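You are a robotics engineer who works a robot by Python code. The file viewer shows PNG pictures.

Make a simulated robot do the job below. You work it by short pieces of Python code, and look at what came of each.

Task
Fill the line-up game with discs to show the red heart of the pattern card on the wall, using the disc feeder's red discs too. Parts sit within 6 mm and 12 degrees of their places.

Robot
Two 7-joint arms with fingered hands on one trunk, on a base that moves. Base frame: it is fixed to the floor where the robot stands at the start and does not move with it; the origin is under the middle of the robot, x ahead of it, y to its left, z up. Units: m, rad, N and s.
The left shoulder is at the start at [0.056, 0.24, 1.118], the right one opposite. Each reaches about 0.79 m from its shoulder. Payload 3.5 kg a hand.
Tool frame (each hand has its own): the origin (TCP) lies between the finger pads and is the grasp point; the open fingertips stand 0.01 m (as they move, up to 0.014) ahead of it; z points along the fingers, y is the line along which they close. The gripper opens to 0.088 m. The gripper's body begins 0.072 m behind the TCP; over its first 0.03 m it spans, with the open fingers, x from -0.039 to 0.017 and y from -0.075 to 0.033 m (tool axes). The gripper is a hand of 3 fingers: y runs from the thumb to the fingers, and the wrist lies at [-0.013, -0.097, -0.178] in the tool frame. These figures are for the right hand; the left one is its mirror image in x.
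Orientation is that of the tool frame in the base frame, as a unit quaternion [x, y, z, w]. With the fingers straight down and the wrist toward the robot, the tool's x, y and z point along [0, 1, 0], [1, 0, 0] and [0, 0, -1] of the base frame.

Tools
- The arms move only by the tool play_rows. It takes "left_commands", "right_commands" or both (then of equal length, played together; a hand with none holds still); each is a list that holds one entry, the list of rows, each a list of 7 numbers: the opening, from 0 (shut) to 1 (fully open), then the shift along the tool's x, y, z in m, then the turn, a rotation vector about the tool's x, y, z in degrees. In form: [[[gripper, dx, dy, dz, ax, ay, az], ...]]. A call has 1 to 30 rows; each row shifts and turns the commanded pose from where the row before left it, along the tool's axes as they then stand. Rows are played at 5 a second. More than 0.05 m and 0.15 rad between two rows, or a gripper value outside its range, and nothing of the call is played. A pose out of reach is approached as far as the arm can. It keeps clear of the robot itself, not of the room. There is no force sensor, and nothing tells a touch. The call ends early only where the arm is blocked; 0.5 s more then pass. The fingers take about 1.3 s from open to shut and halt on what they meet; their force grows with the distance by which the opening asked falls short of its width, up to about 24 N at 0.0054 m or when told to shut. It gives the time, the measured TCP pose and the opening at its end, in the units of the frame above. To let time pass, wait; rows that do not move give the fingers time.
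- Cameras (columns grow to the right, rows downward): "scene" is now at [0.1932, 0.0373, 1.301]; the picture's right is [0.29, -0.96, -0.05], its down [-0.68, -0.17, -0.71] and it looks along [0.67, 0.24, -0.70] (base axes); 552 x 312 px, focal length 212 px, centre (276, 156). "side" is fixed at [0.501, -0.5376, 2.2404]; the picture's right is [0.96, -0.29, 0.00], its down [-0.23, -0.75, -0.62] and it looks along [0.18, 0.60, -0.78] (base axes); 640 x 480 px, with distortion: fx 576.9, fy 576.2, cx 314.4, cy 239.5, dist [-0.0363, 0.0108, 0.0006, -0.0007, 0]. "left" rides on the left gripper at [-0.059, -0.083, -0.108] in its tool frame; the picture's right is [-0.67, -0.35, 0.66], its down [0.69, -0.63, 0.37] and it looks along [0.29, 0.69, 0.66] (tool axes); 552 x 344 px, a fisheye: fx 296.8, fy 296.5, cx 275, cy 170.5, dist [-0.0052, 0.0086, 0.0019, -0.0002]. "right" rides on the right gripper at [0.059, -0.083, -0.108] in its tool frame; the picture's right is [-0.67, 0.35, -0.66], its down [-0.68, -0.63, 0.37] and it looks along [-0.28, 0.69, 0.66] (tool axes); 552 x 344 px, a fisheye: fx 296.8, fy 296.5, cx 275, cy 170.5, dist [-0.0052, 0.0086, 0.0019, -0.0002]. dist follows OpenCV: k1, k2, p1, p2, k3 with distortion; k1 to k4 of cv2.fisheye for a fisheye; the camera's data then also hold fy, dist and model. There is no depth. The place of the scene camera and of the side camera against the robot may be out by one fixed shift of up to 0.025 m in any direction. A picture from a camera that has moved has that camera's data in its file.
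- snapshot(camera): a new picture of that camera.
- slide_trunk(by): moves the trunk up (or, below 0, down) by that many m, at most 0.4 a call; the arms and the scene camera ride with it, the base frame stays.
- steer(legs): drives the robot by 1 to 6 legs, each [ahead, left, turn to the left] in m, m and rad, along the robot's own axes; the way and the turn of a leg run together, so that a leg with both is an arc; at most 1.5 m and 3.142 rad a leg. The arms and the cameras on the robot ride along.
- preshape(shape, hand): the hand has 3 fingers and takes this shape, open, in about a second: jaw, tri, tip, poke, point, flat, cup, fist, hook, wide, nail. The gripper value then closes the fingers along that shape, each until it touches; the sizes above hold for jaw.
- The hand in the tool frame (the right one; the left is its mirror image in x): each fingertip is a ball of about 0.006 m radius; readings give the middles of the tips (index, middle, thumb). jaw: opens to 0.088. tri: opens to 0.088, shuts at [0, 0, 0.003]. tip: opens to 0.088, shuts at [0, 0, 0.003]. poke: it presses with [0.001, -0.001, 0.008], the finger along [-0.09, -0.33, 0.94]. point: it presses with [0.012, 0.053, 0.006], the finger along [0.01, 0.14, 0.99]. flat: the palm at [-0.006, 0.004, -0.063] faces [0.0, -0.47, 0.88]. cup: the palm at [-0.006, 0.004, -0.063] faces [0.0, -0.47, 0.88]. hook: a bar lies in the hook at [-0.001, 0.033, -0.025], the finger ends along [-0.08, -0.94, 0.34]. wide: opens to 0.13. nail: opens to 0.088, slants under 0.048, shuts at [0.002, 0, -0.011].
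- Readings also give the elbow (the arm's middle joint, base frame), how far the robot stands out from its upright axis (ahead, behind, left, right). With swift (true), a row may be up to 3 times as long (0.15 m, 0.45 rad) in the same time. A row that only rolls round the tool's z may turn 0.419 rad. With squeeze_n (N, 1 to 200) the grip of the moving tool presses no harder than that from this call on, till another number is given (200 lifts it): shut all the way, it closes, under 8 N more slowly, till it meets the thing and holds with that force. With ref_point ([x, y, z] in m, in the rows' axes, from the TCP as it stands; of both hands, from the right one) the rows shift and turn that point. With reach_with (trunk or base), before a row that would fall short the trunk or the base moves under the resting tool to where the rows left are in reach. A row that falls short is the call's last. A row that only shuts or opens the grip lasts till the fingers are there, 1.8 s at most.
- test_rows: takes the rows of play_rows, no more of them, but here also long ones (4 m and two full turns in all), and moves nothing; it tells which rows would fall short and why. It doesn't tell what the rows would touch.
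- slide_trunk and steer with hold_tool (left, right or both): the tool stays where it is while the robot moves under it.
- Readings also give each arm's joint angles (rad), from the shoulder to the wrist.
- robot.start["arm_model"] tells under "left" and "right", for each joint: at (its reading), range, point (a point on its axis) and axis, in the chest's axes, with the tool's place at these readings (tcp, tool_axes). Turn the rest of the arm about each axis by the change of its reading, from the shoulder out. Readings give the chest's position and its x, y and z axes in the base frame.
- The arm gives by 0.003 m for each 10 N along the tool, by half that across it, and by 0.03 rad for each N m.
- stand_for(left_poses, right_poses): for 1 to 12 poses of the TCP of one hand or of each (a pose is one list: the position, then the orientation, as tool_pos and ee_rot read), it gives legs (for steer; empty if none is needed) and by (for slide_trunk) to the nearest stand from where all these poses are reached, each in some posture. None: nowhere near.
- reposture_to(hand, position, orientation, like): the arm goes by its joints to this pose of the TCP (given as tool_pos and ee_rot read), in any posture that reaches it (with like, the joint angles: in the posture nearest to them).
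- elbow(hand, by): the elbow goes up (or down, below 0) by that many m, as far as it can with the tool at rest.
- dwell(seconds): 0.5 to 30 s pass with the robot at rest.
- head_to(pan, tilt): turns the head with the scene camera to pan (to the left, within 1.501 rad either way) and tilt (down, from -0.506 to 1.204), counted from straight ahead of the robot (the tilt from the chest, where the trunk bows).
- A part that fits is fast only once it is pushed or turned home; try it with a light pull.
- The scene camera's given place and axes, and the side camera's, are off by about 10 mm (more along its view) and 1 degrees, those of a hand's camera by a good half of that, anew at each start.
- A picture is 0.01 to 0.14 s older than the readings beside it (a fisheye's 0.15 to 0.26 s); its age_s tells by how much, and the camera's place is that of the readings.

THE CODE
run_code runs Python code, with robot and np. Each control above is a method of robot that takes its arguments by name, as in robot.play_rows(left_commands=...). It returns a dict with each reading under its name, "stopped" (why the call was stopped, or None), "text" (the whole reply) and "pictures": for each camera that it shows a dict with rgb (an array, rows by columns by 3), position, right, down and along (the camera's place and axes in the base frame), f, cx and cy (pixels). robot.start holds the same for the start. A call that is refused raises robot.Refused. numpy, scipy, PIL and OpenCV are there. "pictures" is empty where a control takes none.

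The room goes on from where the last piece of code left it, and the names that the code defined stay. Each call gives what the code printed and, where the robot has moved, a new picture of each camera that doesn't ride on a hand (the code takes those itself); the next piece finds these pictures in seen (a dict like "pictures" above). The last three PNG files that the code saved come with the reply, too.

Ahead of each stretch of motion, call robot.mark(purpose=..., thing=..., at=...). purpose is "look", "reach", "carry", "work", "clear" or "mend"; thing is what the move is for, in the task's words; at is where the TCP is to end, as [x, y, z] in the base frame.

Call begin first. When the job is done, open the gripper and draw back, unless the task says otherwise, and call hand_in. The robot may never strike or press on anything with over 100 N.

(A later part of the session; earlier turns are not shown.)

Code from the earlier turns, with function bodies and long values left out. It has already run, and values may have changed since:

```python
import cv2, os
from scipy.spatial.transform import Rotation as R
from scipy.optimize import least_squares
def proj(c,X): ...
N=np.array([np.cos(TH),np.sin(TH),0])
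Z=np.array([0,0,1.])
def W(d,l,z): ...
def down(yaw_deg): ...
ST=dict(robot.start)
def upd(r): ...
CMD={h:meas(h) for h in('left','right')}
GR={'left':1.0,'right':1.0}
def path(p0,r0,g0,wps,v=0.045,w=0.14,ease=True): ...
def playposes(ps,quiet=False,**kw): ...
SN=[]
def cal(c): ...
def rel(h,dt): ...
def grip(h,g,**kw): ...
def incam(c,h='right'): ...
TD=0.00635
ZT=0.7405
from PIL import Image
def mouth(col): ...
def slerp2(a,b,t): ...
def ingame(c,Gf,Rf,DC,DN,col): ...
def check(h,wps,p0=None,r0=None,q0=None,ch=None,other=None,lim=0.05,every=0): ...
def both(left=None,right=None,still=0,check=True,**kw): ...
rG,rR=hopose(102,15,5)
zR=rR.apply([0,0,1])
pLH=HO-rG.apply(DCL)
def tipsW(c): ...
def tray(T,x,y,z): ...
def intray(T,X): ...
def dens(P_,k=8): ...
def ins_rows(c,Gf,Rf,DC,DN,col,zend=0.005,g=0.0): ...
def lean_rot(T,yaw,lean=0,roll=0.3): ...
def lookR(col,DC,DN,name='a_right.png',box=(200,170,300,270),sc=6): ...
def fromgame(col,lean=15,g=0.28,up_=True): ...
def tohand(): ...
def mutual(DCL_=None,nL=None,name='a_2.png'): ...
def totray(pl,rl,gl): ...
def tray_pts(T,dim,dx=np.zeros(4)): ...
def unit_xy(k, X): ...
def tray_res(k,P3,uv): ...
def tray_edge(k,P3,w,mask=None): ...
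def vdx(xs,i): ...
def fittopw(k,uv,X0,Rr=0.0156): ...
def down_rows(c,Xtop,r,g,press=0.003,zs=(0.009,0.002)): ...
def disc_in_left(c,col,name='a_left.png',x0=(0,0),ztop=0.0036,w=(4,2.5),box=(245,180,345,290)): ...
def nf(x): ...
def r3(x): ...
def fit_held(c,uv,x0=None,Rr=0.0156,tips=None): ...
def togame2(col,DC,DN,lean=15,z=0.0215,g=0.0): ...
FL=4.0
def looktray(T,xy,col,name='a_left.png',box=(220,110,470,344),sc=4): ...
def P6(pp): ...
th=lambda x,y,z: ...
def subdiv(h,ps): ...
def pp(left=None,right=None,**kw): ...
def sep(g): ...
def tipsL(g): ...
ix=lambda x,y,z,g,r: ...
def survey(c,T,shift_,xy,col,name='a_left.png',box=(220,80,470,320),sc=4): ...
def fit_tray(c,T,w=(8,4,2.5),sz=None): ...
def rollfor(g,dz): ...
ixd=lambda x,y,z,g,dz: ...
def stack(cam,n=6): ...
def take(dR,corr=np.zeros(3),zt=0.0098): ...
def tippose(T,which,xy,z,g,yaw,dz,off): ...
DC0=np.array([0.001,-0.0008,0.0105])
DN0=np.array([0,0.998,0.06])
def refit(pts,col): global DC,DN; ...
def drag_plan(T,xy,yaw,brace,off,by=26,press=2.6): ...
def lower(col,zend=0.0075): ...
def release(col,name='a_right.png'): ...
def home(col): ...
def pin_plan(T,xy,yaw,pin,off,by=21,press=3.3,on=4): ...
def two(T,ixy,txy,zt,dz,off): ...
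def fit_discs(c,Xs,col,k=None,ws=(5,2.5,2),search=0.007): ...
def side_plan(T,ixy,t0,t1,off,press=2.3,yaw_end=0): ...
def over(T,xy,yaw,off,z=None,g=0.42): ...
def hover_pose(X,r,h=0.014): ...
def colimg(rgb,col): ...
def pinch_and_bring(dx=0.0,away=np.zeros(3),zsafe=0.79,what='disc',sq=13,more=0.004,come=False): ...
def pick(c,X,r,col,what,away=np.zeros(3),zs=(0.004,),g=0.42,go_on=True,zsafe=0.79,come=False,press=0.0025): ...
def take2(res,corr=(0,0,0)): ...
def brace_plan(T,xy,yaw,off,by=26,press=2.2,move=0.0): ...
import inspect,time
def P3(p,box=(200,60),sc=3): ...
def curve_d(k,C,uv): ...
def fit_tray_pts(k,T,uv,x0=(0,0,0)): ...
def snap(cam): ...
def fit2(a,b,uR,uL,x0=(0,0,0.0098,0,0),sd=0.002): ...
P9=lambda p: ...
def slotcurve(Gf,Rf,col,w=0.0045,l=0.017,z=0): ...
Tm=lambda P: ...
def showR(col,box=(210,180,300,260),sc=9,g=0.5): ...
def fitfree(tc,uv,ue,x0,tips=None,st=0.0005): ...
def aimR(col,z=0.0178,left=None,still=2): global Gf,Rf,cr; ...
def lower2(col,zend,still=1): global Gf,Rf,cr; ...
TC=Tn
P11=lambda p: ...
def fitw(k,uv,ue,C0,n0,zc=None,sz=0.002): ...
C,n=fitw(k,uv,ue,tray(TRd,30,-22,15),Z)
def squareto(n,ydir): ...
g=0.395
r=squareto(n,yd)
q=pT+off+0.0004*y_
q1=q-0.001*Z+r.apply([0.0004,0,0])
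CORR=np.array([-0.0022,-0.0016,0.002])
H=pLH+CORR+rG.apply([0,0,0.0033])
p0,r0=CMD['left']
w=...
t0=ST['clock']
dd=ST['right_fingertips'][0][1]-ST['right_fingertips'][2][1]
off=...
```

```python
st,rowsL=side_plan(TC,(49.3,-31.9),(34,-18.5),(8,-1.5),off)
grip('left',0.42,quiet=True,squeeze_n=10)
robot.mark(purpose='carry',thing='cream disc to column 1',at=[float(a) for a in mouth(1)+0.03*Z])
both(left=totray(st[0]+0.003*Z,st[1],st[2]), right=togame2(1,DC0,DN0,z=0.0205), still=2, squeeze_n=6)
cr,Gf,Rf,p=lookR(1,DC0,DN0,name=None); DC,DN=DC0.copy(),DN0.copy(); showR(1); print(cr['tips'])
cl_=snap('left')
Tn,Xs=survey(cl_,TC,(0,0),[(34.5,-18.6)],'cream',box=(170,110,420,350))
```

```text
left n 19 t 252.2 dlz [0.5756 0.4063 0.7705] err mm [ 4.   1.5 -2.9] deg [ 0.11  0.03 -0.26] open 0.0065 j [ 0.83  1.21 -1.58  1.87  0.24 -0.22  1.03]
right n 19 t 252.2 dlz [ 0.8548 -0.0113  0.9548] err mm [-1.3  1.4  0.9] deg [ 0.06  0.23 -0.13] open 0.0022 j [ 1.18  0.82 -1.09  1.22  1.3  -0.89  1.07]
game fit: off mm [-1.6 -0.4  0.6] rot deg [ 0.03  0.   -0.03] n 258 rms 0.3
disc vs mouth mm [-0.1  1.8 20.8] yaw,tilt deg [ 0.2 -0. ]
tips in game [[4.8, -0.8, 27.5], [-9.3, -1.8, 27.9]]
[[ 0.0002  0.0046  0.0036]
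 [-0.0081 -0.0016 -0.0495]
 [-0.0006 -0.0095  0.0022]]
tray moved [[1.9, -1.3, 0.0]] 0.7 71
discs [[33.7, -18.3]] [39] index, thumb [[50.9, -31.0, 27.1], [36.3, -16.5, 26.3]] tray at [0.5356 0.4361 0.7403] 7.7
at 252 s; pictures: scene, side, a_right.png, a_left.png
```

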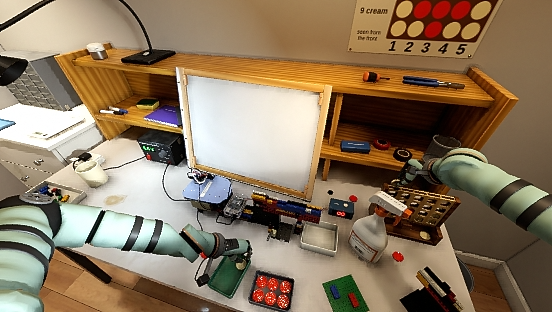

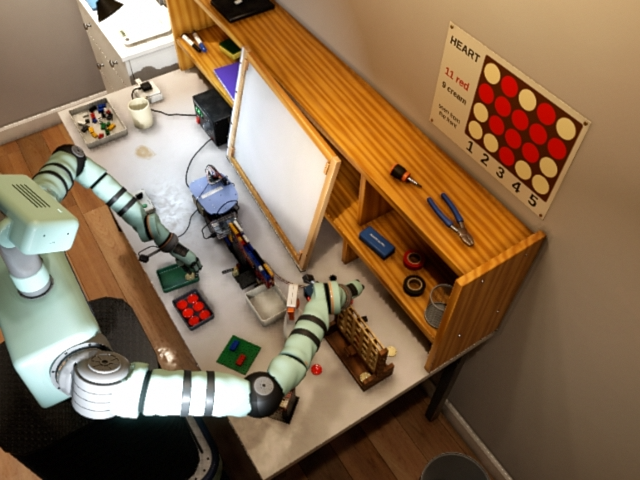

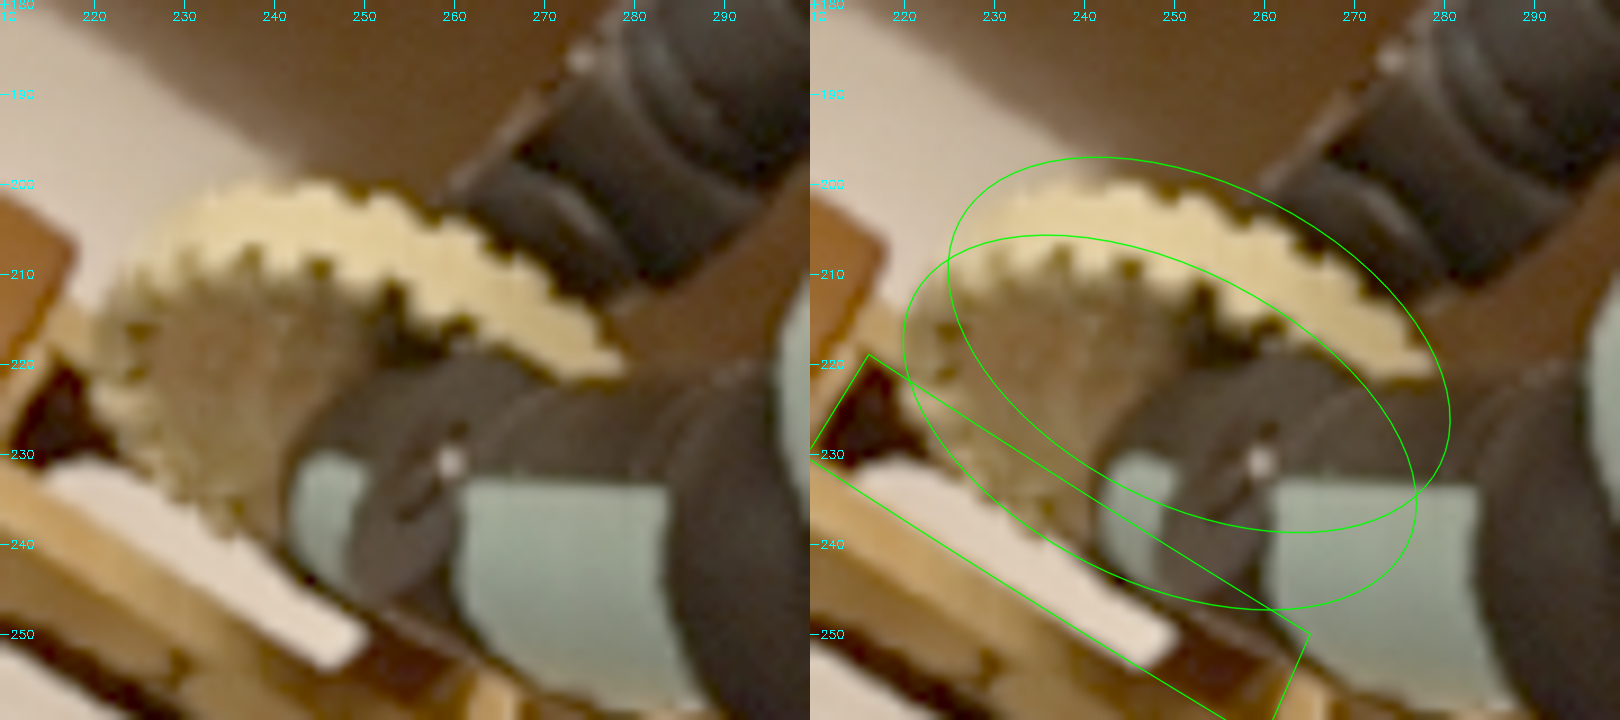

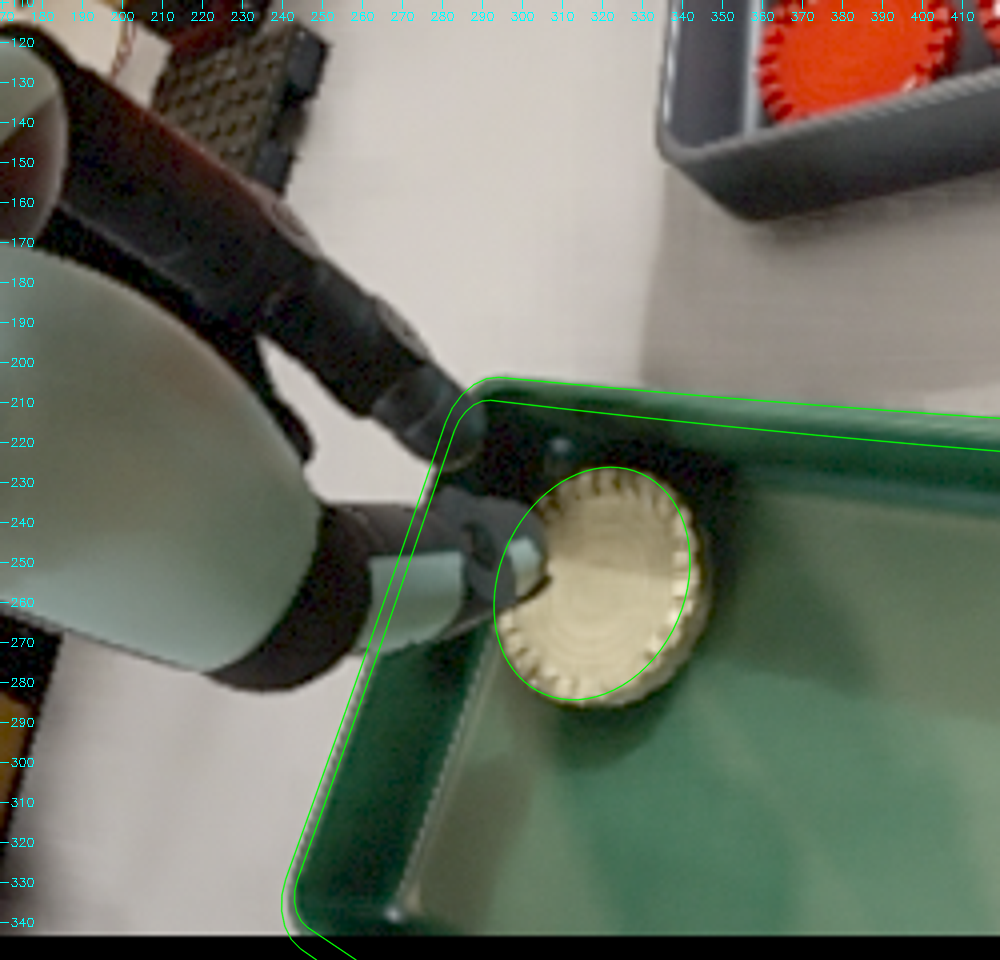

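```python
def refit2(uv,ue,col):
    global DC,DN
    so=fitfree(incam(cr),P9(uv),P9(ue),np.r_[DC,DN[0],DN[2]],tips=cr['tips'],st=0.0004); x=so.x; DC=x[:3].copy(); DN=nf(x)
    print((DC*1000).round(1),DN.round(3),(so.fun*0.5).round(1)); return ingame(cr,Gf,Rf,DC,DN,col)
refit2([(150,245),(180,210),(220,188),(270,182),(320,184),(385,198),(455,222),(520,258),(580,305),(620,362),(95,330),(92,390),(120,440),(170,495),(225,535)],[(145,272),(190,252),(252,246),(320,258),(393,285),(460,322)],1)
TC=Tn; off=CMD['left'][0]-cl_['tp']
st,rowsL=side_plan(TC,(49.3,-31.9),(34,-18.5),(8,-1.5),off)
p=aimR(1,left=[st])
```

```text
[ 0.6 -2.2  9.6] [0.009 0.999 0.038] [-0.3 -0.4 -0.2 -0.4 -0.5 -0.5 -0.2  0.   0.3 -0.1  0.4  0.8  0.2 -0.3 -0.8  0.2  0.5  0.7  0.7  0.5  0.4  0.2]
disc vs mouth mm [-1.6  1.2 21.5] yaw,tilt deg [0.3 1.4]
left n 3 t 252.9 dlz [0.5716 0.4049 0.7714] err mm [ 2.   1.  -0.9] deg [ 0.11 -0.02 -0.03] open 0.0065 j [ 0.81  1.21 -1.56  1.88  0.23 -0.24  1.03]
right n 3 t 252.9 dlz [ 0.8571 -0.0142  0.9514] err mm [-0.9 -0.3  1.2] deg [-0.14 -0.18 -0.12] open 0.0022 j [ 1.18  0.81 -1.09  1.18  1.32 -0.91  1.06]
game fit: off mm [-0.9 -0.4  1.1] rot deg [-0.    0.    0.01] n 266 rms 0.32
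disc vs mouth mm [-0.2 -1.8 17.6] yaw,tilt deg [-0.1  0.2]
tips in game [[6.4, -3.8, 23.6], [-7.8, -4.7, 24.2]]
at 253 s; pictures: scene, side, a_right.png
```

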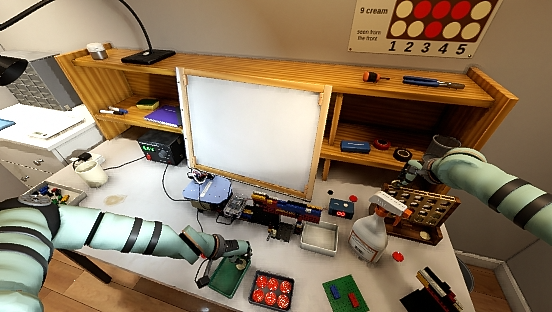

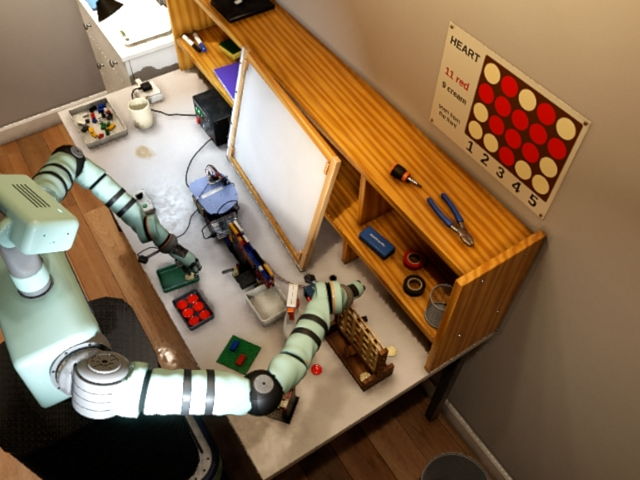

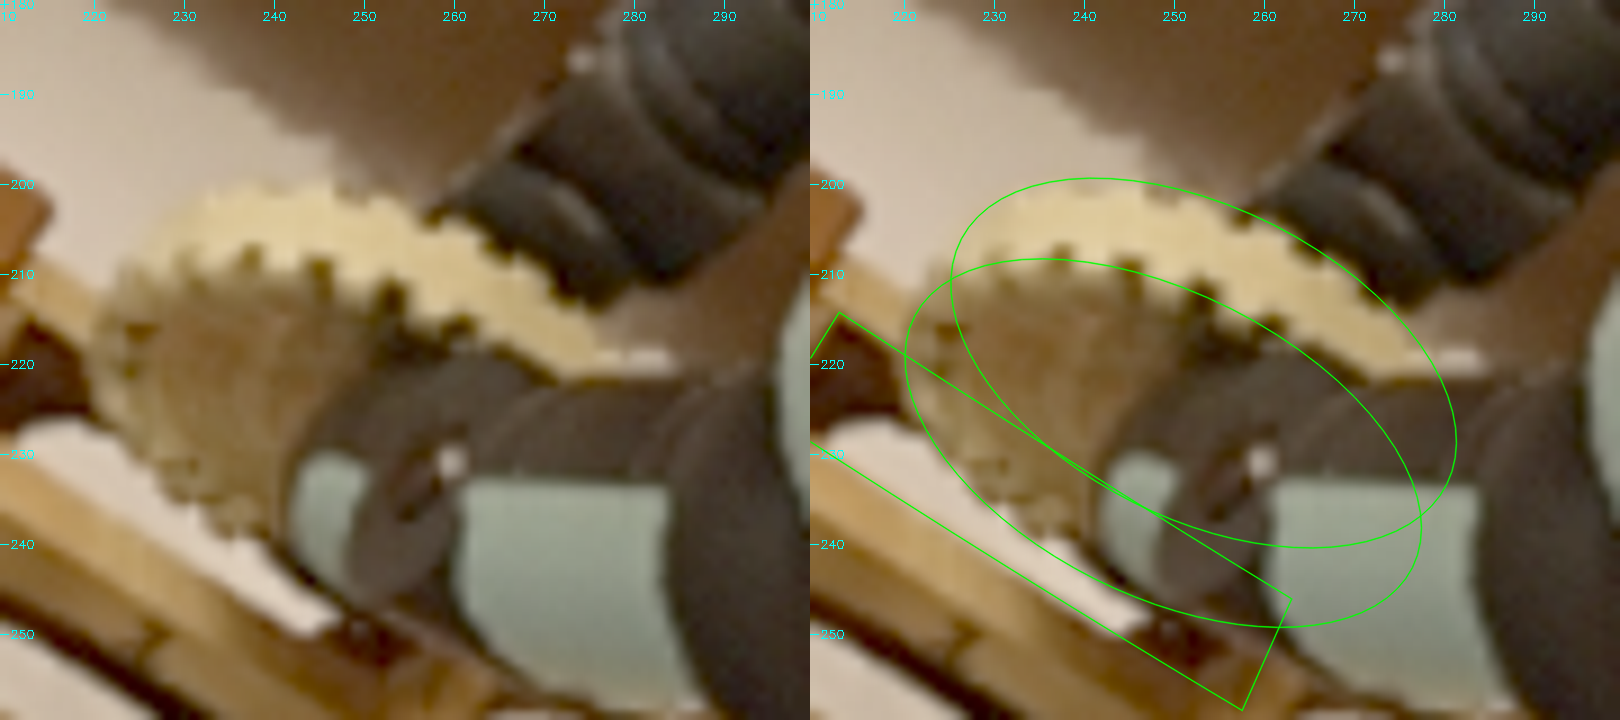

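```python
robot.mark(purpose='carry',thing='cream disc into column 1',at=[float(a) for a in CMD['right'][0]-0.011*Z])
p=lower2(1,0.0060)
```

```text
disc vs mouth mm [-0.2 -1.8 17.6] yaw,tilt deg [-0.1  0.2]
right n 4 t 253.8 dlz [ 0.8581 -0.0115  0.9376] err mm [-0.1  0.7 -0.9] deg [-0.08 -0.1  -0.02] open 0.0022 j [ 1.17  0.79 -1.1   1.16  1.31 -0.88  1.05]
game fit: off mm [-0.3  0.5 -4.9] rot deg [ 0.04  0.   -0.05] n 244 rms 0.35
disc vs mouth mm [0.1 0.2 9.8] yaw,tilt deg [-0.1  0.1]
tips in game [[6.7, -1.9, 15.7], [-7.5, -2.7, 16.4]]
[[0.0002, 0.0046, 0.0036], [-0.0006, -0.0095, 0.0022]]
at 254 s; pictures: scene, side, a_right.png
```

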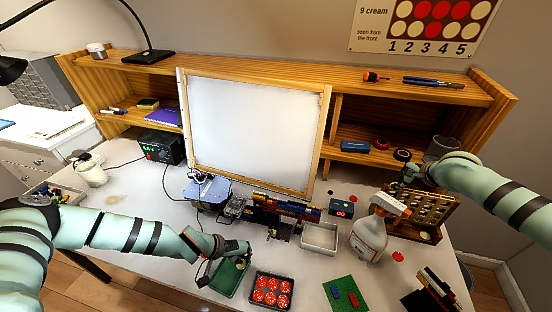

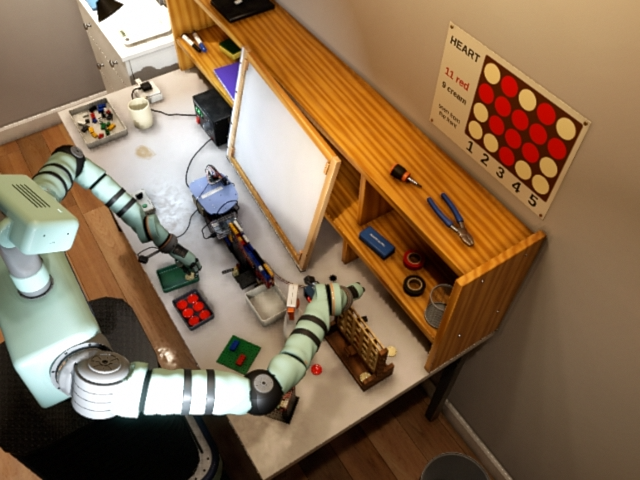

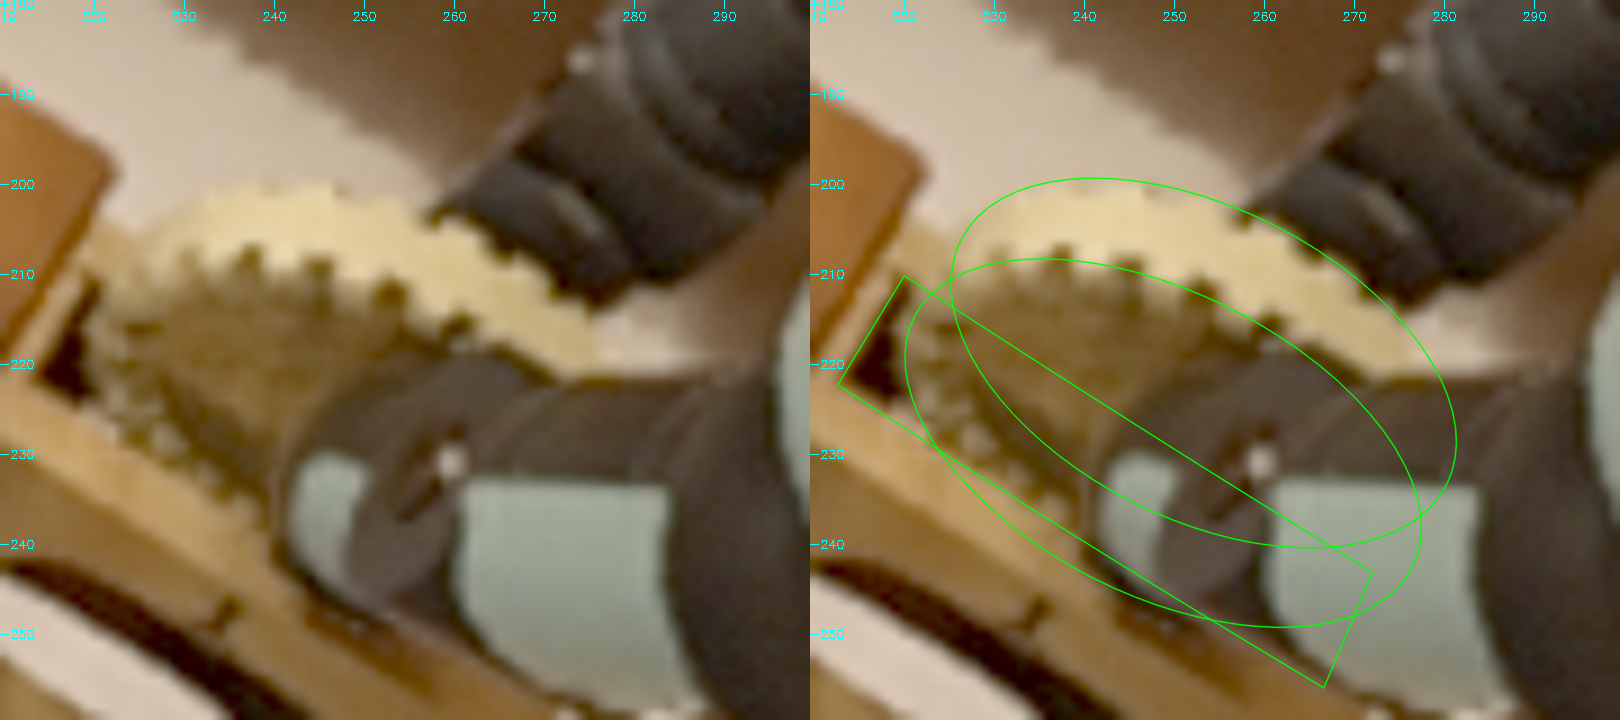

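```python
c=release(1)
cl_=snap('left'); off=CMD['left'][0]-cl_['tp']
Tn,Xs=survey(cl_,TC,(0,0),[(34,-18.5)],'cream',box=(170,110,420,350))
```

```text
game fit: off mm [-0.4  0.6 -1.9] rot deg [ 0.07 -0.   -0.03] n 240 rms 0.35
tray moved [[-1.4, -0.5, 0.0]] -0.1 66
discs [[34.5, -18.3]] [28] index, thumb [[48.8, -32.2, 28.1], [34.1, -17.8, 27.3]] tray at [0.5342 0.4358 0.7403] 7.5
at 255 s; pictures: scene, side, a_right.png, a_left.png
```

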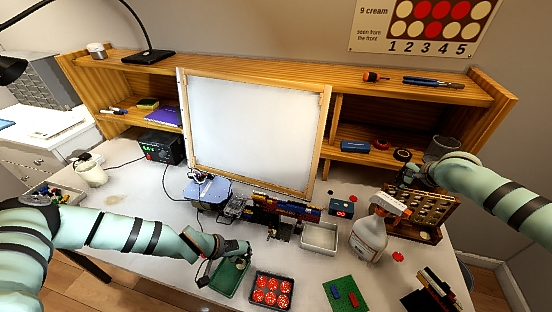

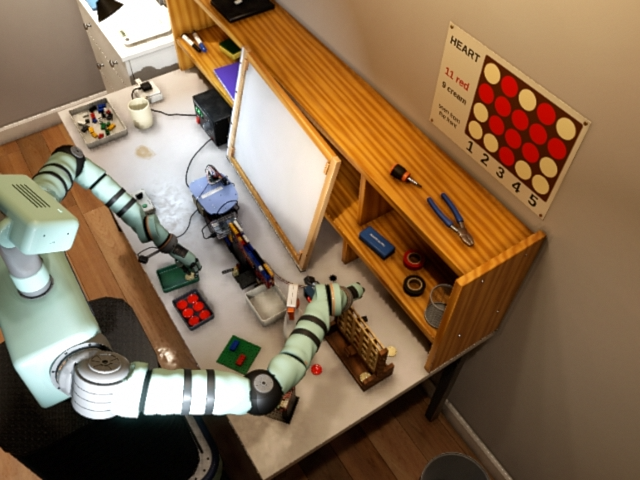

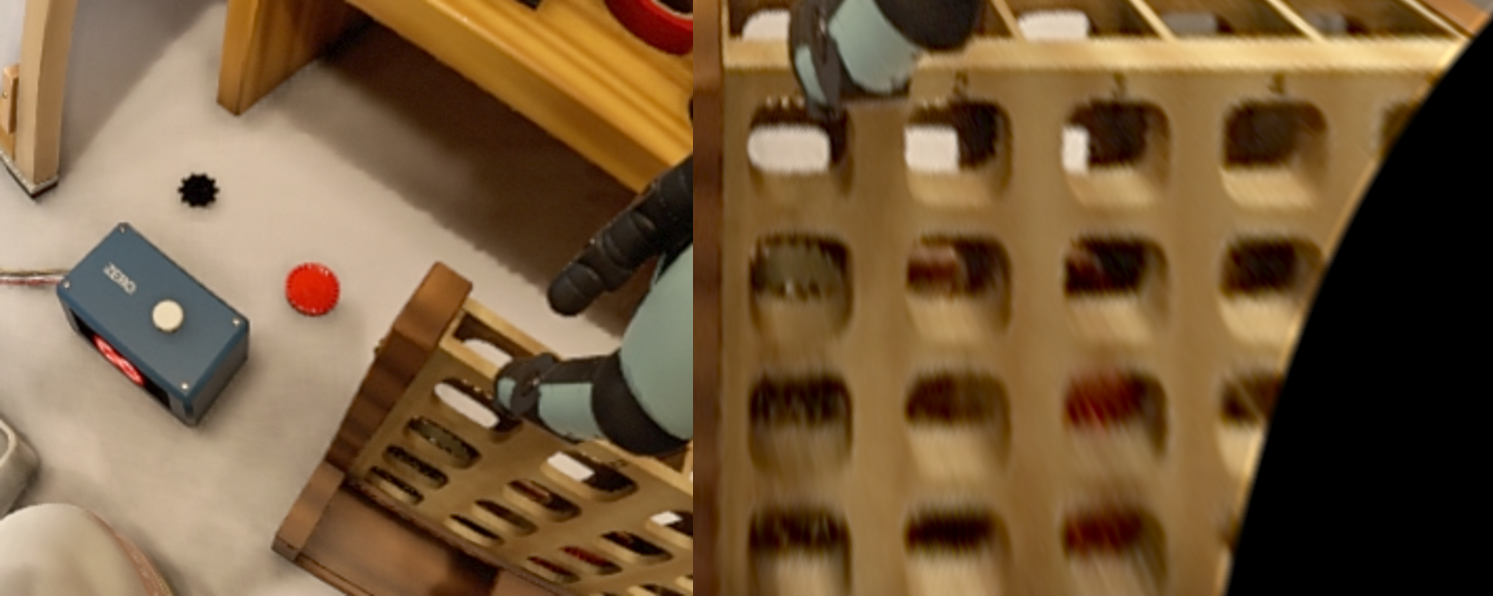

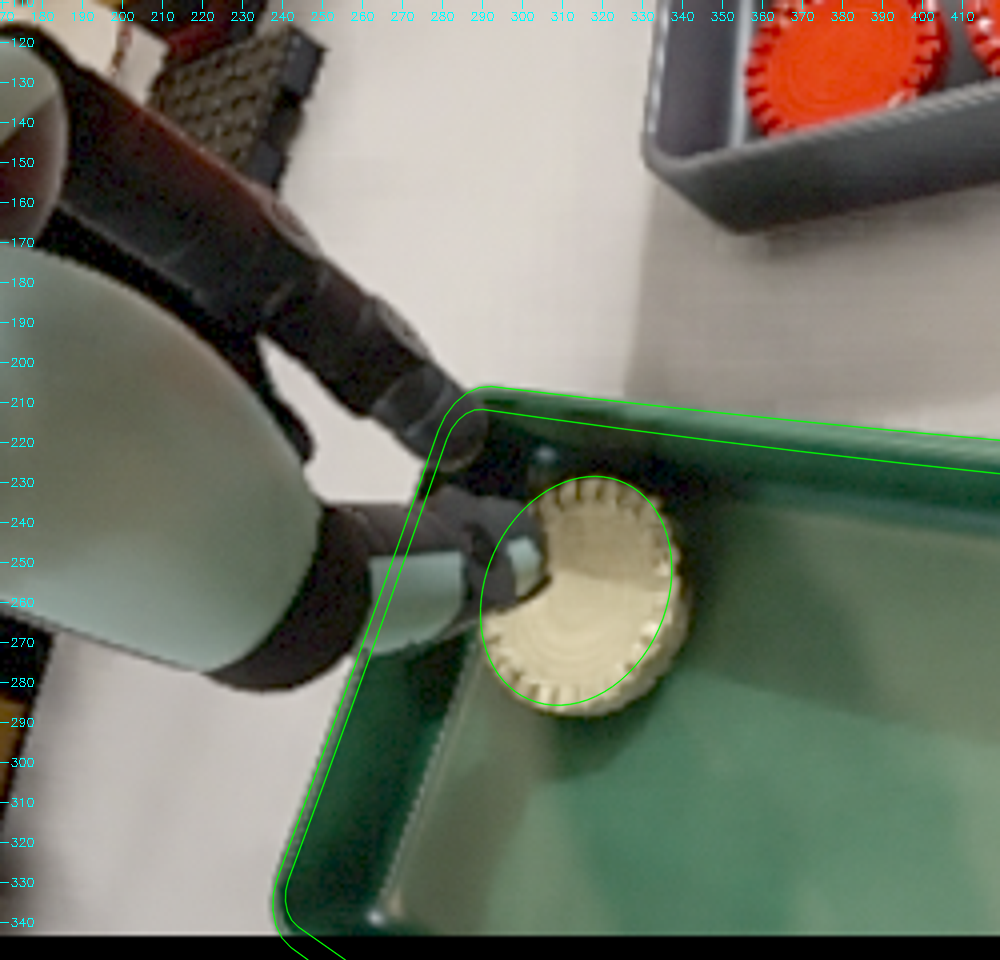

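```python
TC=Tn
st,rowsL=side_plan(TC,(49.3,-31.9),(34,-18.5),(7,-1),off)
rN=lean_rot(TC,0,0,roll=0); hov=(tray(TC,9,-2,FL+38)+off,rN,0.6)
rowsL=rowsL+path(rowsL[-1][0],rowsL[-1][1],rowsL[-1][2],[(rowsL[-1][0]+0.012*Z,rowsL[-1][1],rowsL[-1][2]),hov])
hr=home(1)
robot.mark(purpose='work',thing='cream disc, drawn to the middle of its tray',at=[float(a) for a in hov[0]])
pp(left=rowsL,right=hr,squeeze_n=10)
r=robot.preshape(shape='nail',hand='left'); upd(r); GR['left']=1.0; print(ST['left_opening'],ST['left_fingertips'])
cl_=snap('left')
Tn,Xs=survey(cl_,TC,(0,0),[(8,-2)],'cream',box=(170,110,420,350))
```

```text
left n 18 t 260.0 dlz [0.5425 0.4345 0.7828] err mm [ 1.8  2.9 -0.3] deg [ 0.08  0.09 -0.24] open 0.0508 j [ 0.53  1.2  -1.29  2.13  0.36 -1.07  1.75]
right n 18 t 260.0 dlz [0.5857 0.1839 0.8583] err mm [ 0.6  2.  -1.8] deg [-0.14 -0.32  0.15] open 0.0213 j [ 0.66  0.77 -1.13  1.84  1.26 -0.65  2.65]
0.077 [[0.0001, 0.0494, 0.0025], [0.0079, -0.0028, -0.0396], [0.0003, -0.0489, 0.0005]]
tray moved [[2.1, -0.3, 0.0]] 0.6 80
discs [[16.1, -7.1]] [46] index, thumb [[55.6, -0.3, 39.9], [-42.7, 0.6, 42.0]] tray at [0.5362 0.4352 0.7403] 8.2
at 261 s; pictures: scene, side, a_left.png
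```

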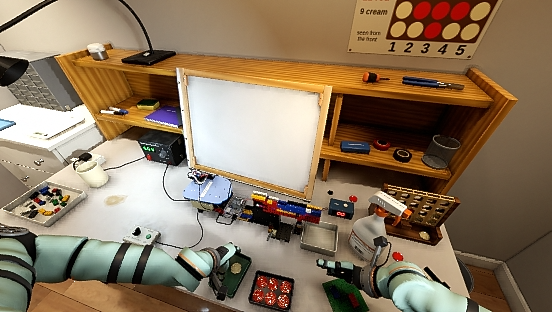

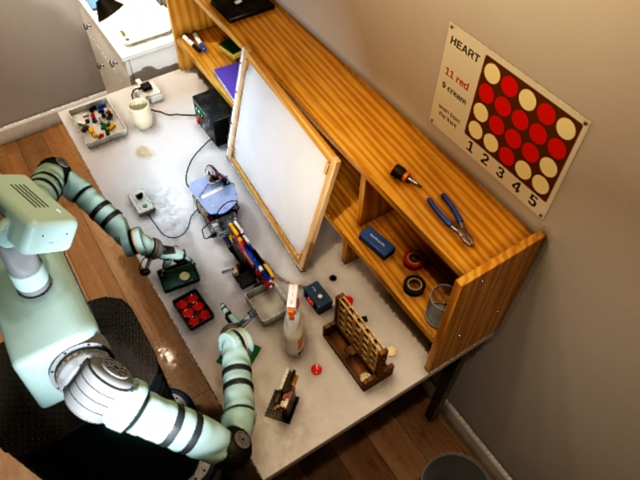

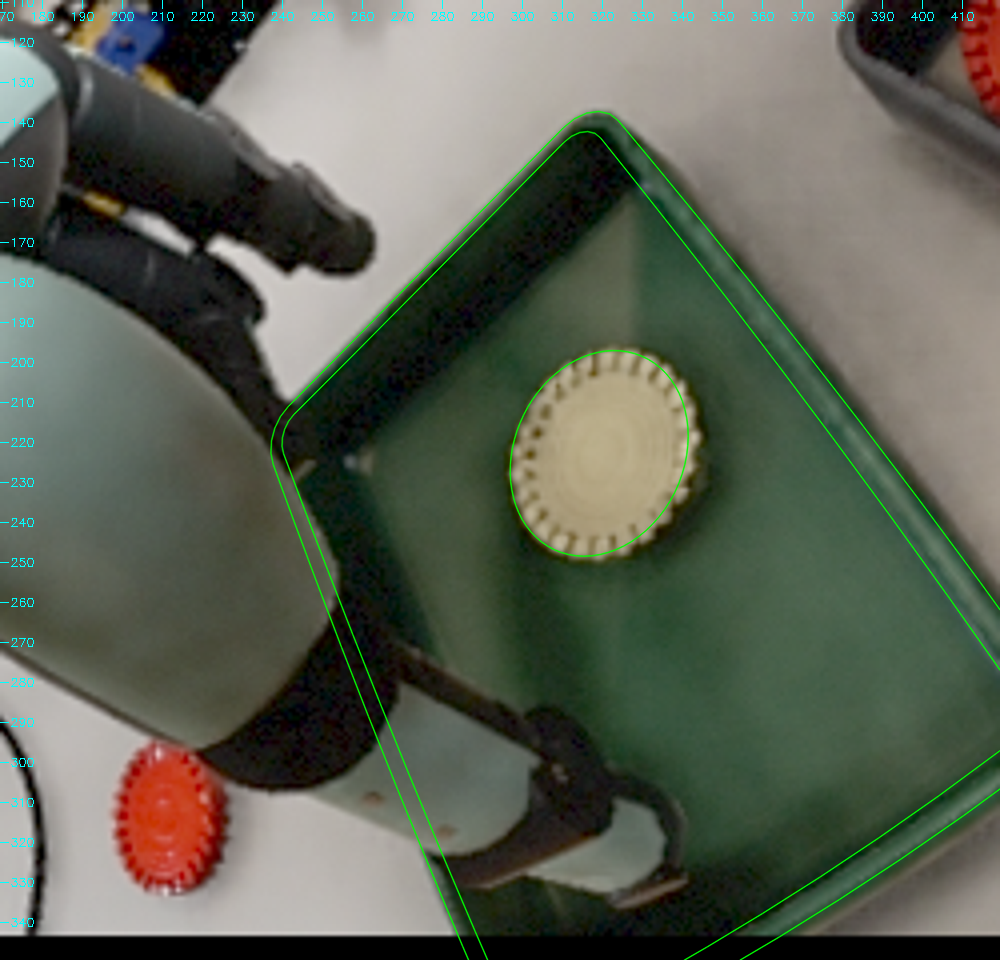

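```python
c=SN[41]; tc=incam(c)
def plane_grid(tc,xp,name,g=0.5):
    ys=np.arange(-0.065,0.065,0.0001); zs=np.arange(-0.06,0.012,0.0001); Y,Z_=np.meshgrid(ys,zs); P_=np.stack([np.full_like(Y,xp),Y,Z_],-1)
    uv=proj(tc,P_.reshape(-1,3)).reshape(Y.shape+(2,)).astype(np.float32); im=cv2.remap(tc['rgb'],uv[...,0],uv[...,1],cv2.INTER_CUBIC); im=(255*(im/255.)**g).astype(np.uint8)
    for y in range(-60,61,10): cv2.line(im,((y+65)*10,0),((y+65)*10,719),(0,255,255),1); cv2.putText(im,str(y),((y+65)*10+2,12),0,0.45,(255,255,0),1)
    for z in range(-60,11,10): cv2.line(im,(0,(z+60)*10),(1299,(z+60)*10),(0,255,255),1); cv2.putText(im,str(z),(2,(z+60)*10+14),0,0.45,(255,255,0),1)
    return im
import cv2
Image.fromarray(np.vstack([plane_grid(tc,0.008,None),plane_grid(tc,0.0,None)])).save('a_2.png')
```

```text
at 261 s; pictures: a_2.png
```

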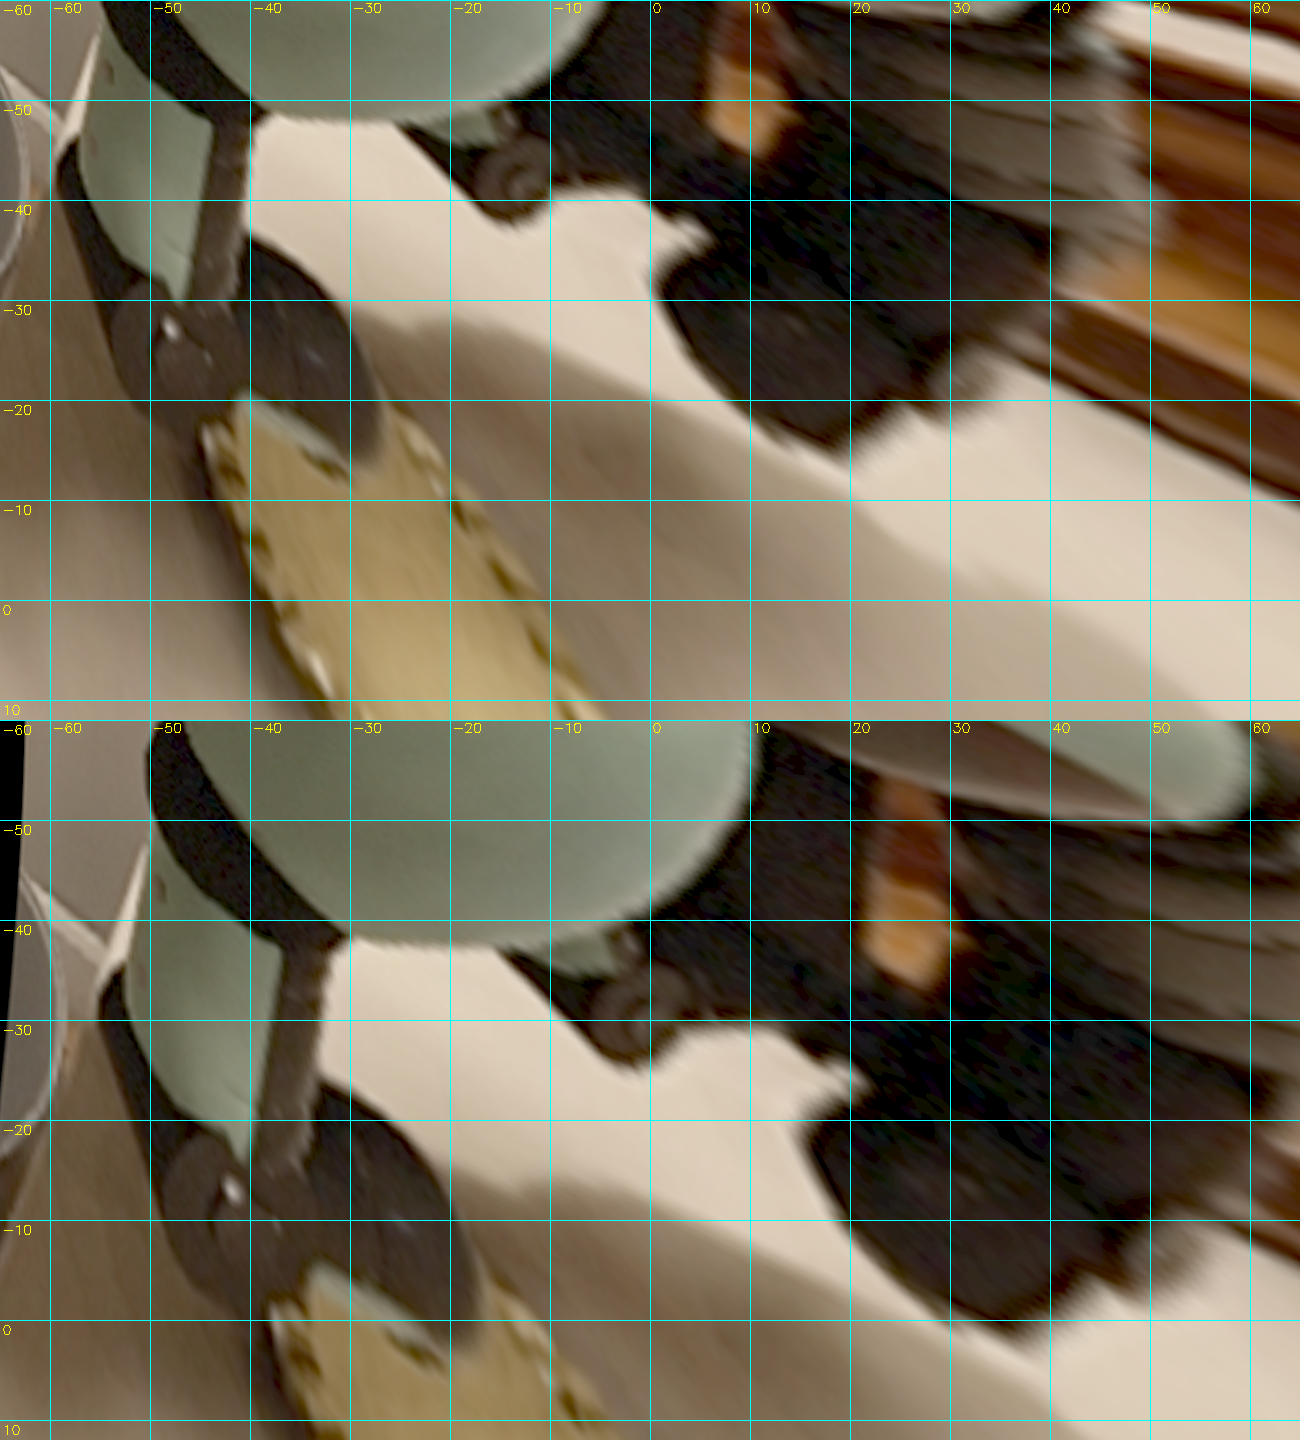

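```python
TC=Tn; off=CMD['left'][0]-cl_['tp']; print(off*1000)
rN=lean_rot(TC,0,0,roll=-0.6); yy=-7.2
f=lambda x,z,g:(tray(TC,x,yy,FL+z)+off,rN,g)
rows=[f(10,34,0.52),f(11,27,0.52),f(11,18,0.52),f(11,8,0.52),f(11,1.5,0.52),f(9,0.5,0.45),f(7.5,-2,0.39),f(7.5,-4.3,0.39),f(7.5,-4.3,0.39)]
robot.mark(purpose='reach',thing='cream disc',at=[float(a) for a in rows[-1][0]])
pp(left=rows,squeeze_n=10)
c1=snap('left'); print(intray(TC,tipsW(c1)[[0,2]]),c1['tips'])
Tn,Xs=survey(c1,TC,(0,0),[(9,-7)],'cream',box=(190,110,400,320),sc=5)
print((c1['tr'].inv().apply(Xs[0]-c1['tp'])*1000).round(1))
```

```text
[-0.9062 -3.2181  0.3295]
left n 9 t 263.5 dlz [0.543  0.4263 0.7398] err mm [ 1.9  2.  -0.6] deg [0.34 0.22 0.01] open 0.0335 j [ 0.49  1.09 -1.31  2.    0.24 -1.03  1.77]
[[ 29.5  -8.6  10.9]
 [-16.3  -8.2  11.4]] [[-0.0005  0.0217 -0.0113]
 [ 0.0071 -0.0038 -0.0396]
 [-0.0001 -0.024  -0.0121]]
tray moved [[2.7, -0.7, 0.0]] -0.5 34
discs [[8.0, -5.6]] [19] index, thumb [[26.8, -7.7, 10.9], [-18.9, -7.7, 11.4]] tray at [0.5388 0.4342 0.7403] 7.7
[ 1.7  2.8 -7.7]
at 264 s; pictures: scene, side, a_left.png
```

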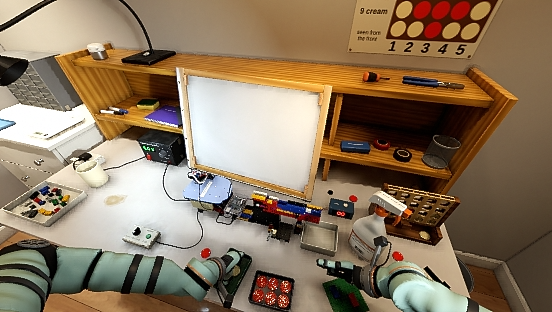

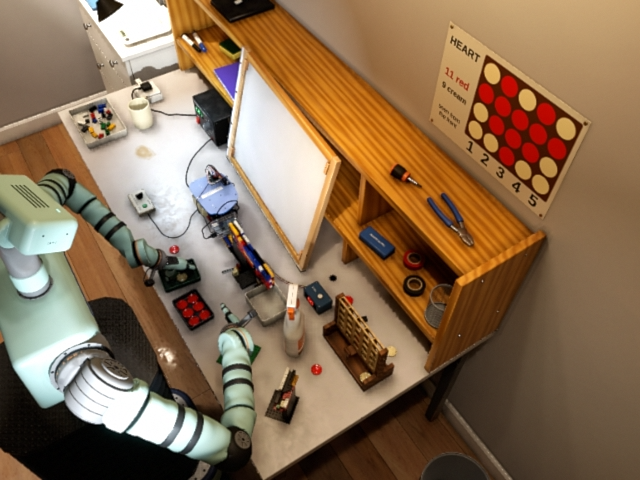

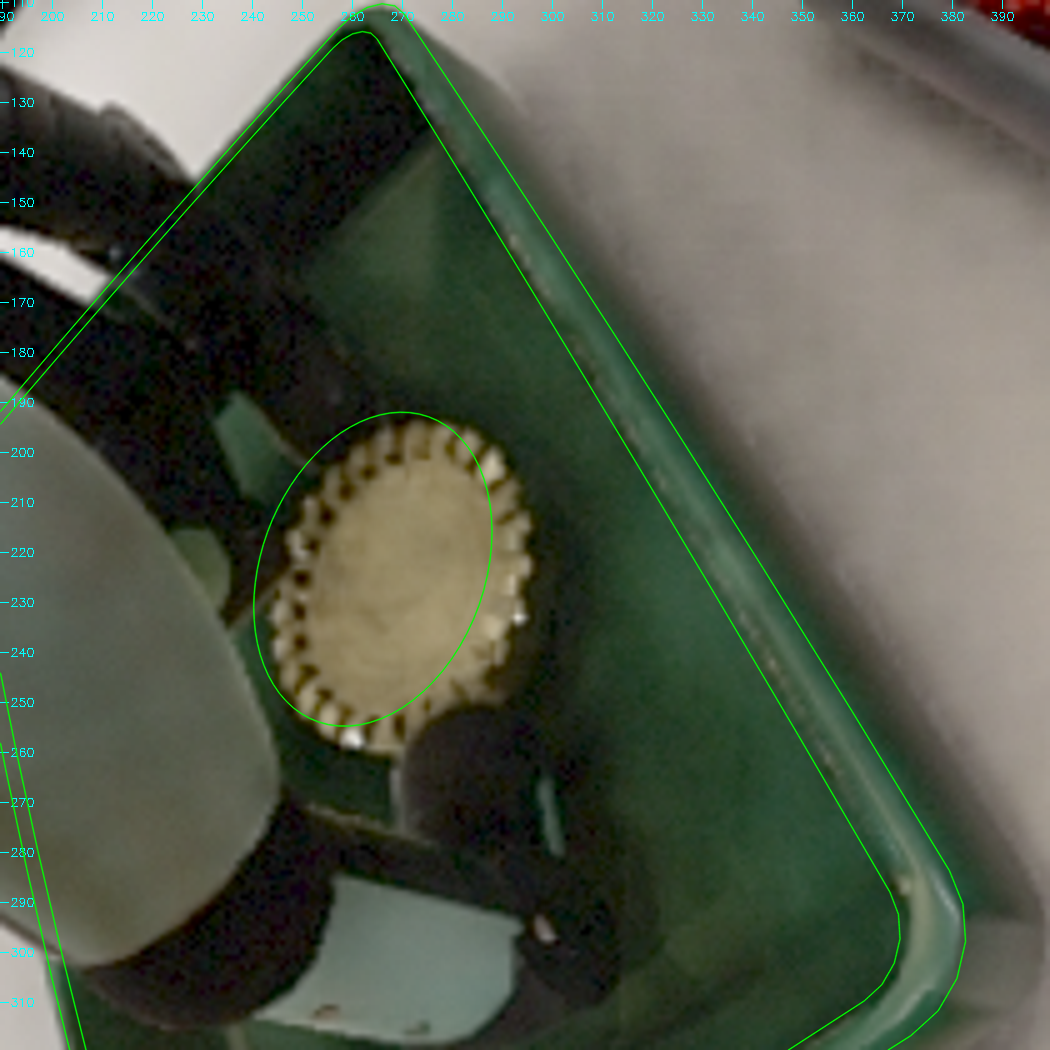

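```python
def fit_top(c,uv,z,X0):
    k=cal(c)
    def f(x):
        cv_=proj(k,dens(np.array([[x[0]+0.0156*np.cos(a),x[1]+0.0156*np.sin(a),z] for a in np.linspace(0,2*np.pi,120)])))
        return np.array([np.linalg.norm(cv_-u,axis=1).min() for u in uv])
    so=least_squares(f,X0[:2],x_scale=0.001); print(so.fun.round(1)); return np.r_[so.x,z-TD/2]
uv=np.array([(273,630),(287,545),(325,480),(385,425),(440,418),(495,447),(526,510),(530,570),(524,620),(503,665),(350,747),(298,700)])/5+np.array([190,110])-0.5
X=fit_top(c1,uv,ZT+0.004+0.0062,tray(TC,9,-8,0)); print((c1['tr'].inv().apply(X-c1['tp'])*1000).round(1))
```

```text
[1.7 1.5 0.9 1.8 1.1 0.4 0.3 0.5 1.5 1.5 1.5 0.7]
[-0.9 -1.2 -7.7]
at 264 s; pictures: none, as the robot has not moved
```

```python
grip('left',0.0,quiet=True,squeeze_n=5); print(ST['left_fingertips'])
H=pLH+CORR+rG.apply([0.0005,0.001,0.0138])
robot.mark(purpose='carry',thing='cream disc to the right hand',at=[float(a) for a in H])
p0,r0=CMD['left']; ps=[(p0+z*Z,r0,0.0) for z in(0.008,0.016,0.026)]; p1=ps[-1][0]; pre=H+0.04*zR
ps+=path(p1,r0,0.0,[(p1+0.022*Z,r0,0.0,0.03),((p1+pre)/2*[1,1,0]+0.835*Z,slerp2(r0,rG,0.55),0.0),(pre,rG,0.0),(H,rG,0.0,0.025)])
playposes({'left':ps+ps[-1:]})
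res=mutual(np.array([-0.0005,-0.001,-0.007]))
```

```text
[[-0.0021, 0.02, -0.0113], [0.0071, -0.0029, -0.0443], [-0.0014, -0.0216, -0.0117]]
left n 12 t 268.0 dlz [0.5857 0.192  0.8531] err mm [ 1.1  2.7 -2.6] deg [0.04 0.21 0.06] open 0.0268 j [ 0.63  0.45 -1.21  2.02  0.35 -1.8   2.  ]
disc in right tool [-3.  -4.3  9.3] left open 0.0268 left tips [[-0.0009, 0.0193, -0.0106], [-0.0026, -0.0204, -0.011]]
at 268 s; pictures: scene, side, a_2.png
```

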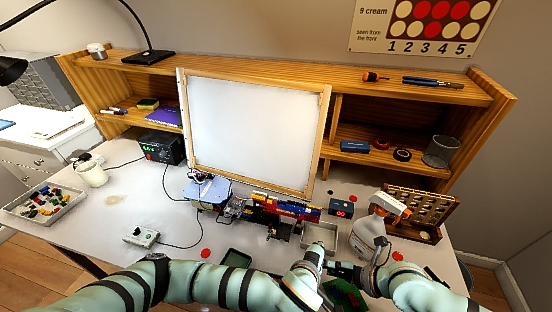

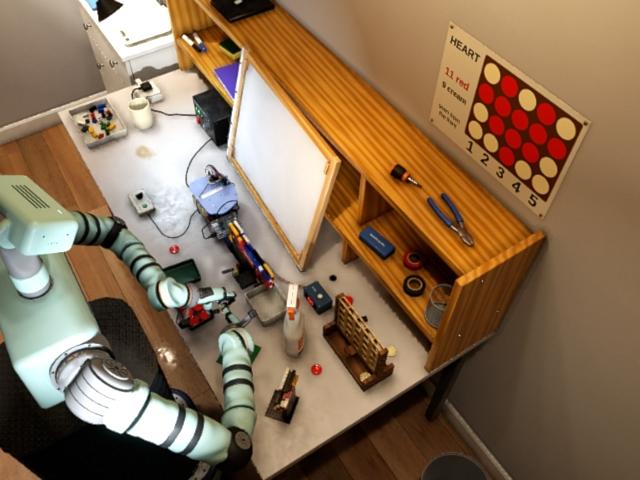

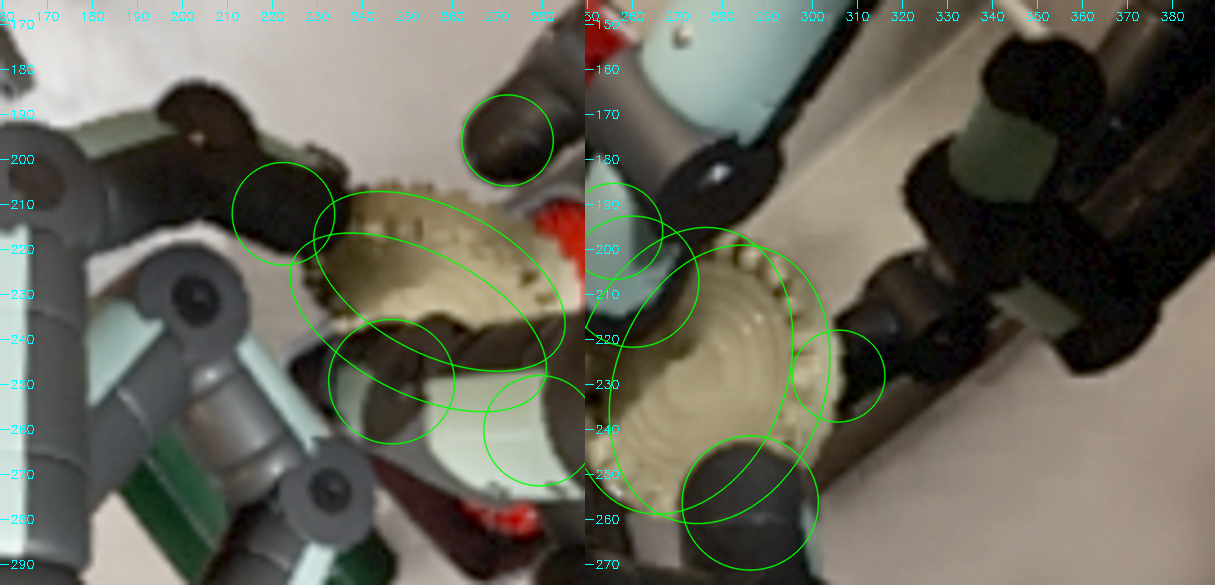

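```python
def take(dR,corr=np.zeros(3),zt=0.0098,gL=0.42):
    adv=dR+corr-np.array([0.0003,-0.0001,zt]); p1=rel('right',adv)
    robot.mark(purpose='reach',thing='disc in the left hand',at=[float(a) for a in p1])
    playposes({'right':[(p1,rR,0.14),(p1,rR,0.0)]},squeeze_n=6,quiet=True); print('right tips',ST['right_fingertips'][0::2],'left tips',ST['left_fingertips'][0::2])
    ok=ST['right_fingertips'][0][1]-ST['right_fingertips'][2][1]>0.0122
    if ok: grip('left',gL,quiet=True,squeeze_n=10)
    else: print('CHECK the right grip')
    return ok
ok=take(np.array([-0.0033,-0.003,0.0088]),gL=0.5); print(ok)
RED1=W(0.569,0.5435,ZT+0.0031)
rN1=down(15)*R.from_rotvec(np.radians([-0.6,0,0])); st=(RED1*[1,1,0]+(ZT+0.014)*Z+np.array([-0.001,-0.002,0.001]),rN1,0.5)
print(check('left',totray(*st)))
```

```text
right tips [[0.0009, 0.0046, 0.004], [0.0001, -0.0093, 0.0035]] left tips [[-0.0006, 0.0205, -0.0102], [-0.0009, -0.0201, -0.0116]]
True
left rows 10 ikerr 0.0000 end q [ 0.33  1.28 -1.06  1.87  0.32 -0.73  1.58] min|j6| 0.73 {'table': (5, 1, 9)}
[ 0.331   1.2778 -1.0551  1.8748  0.322  -0.7255  1.581 ]
at 271 s; pictures: scene, side
```

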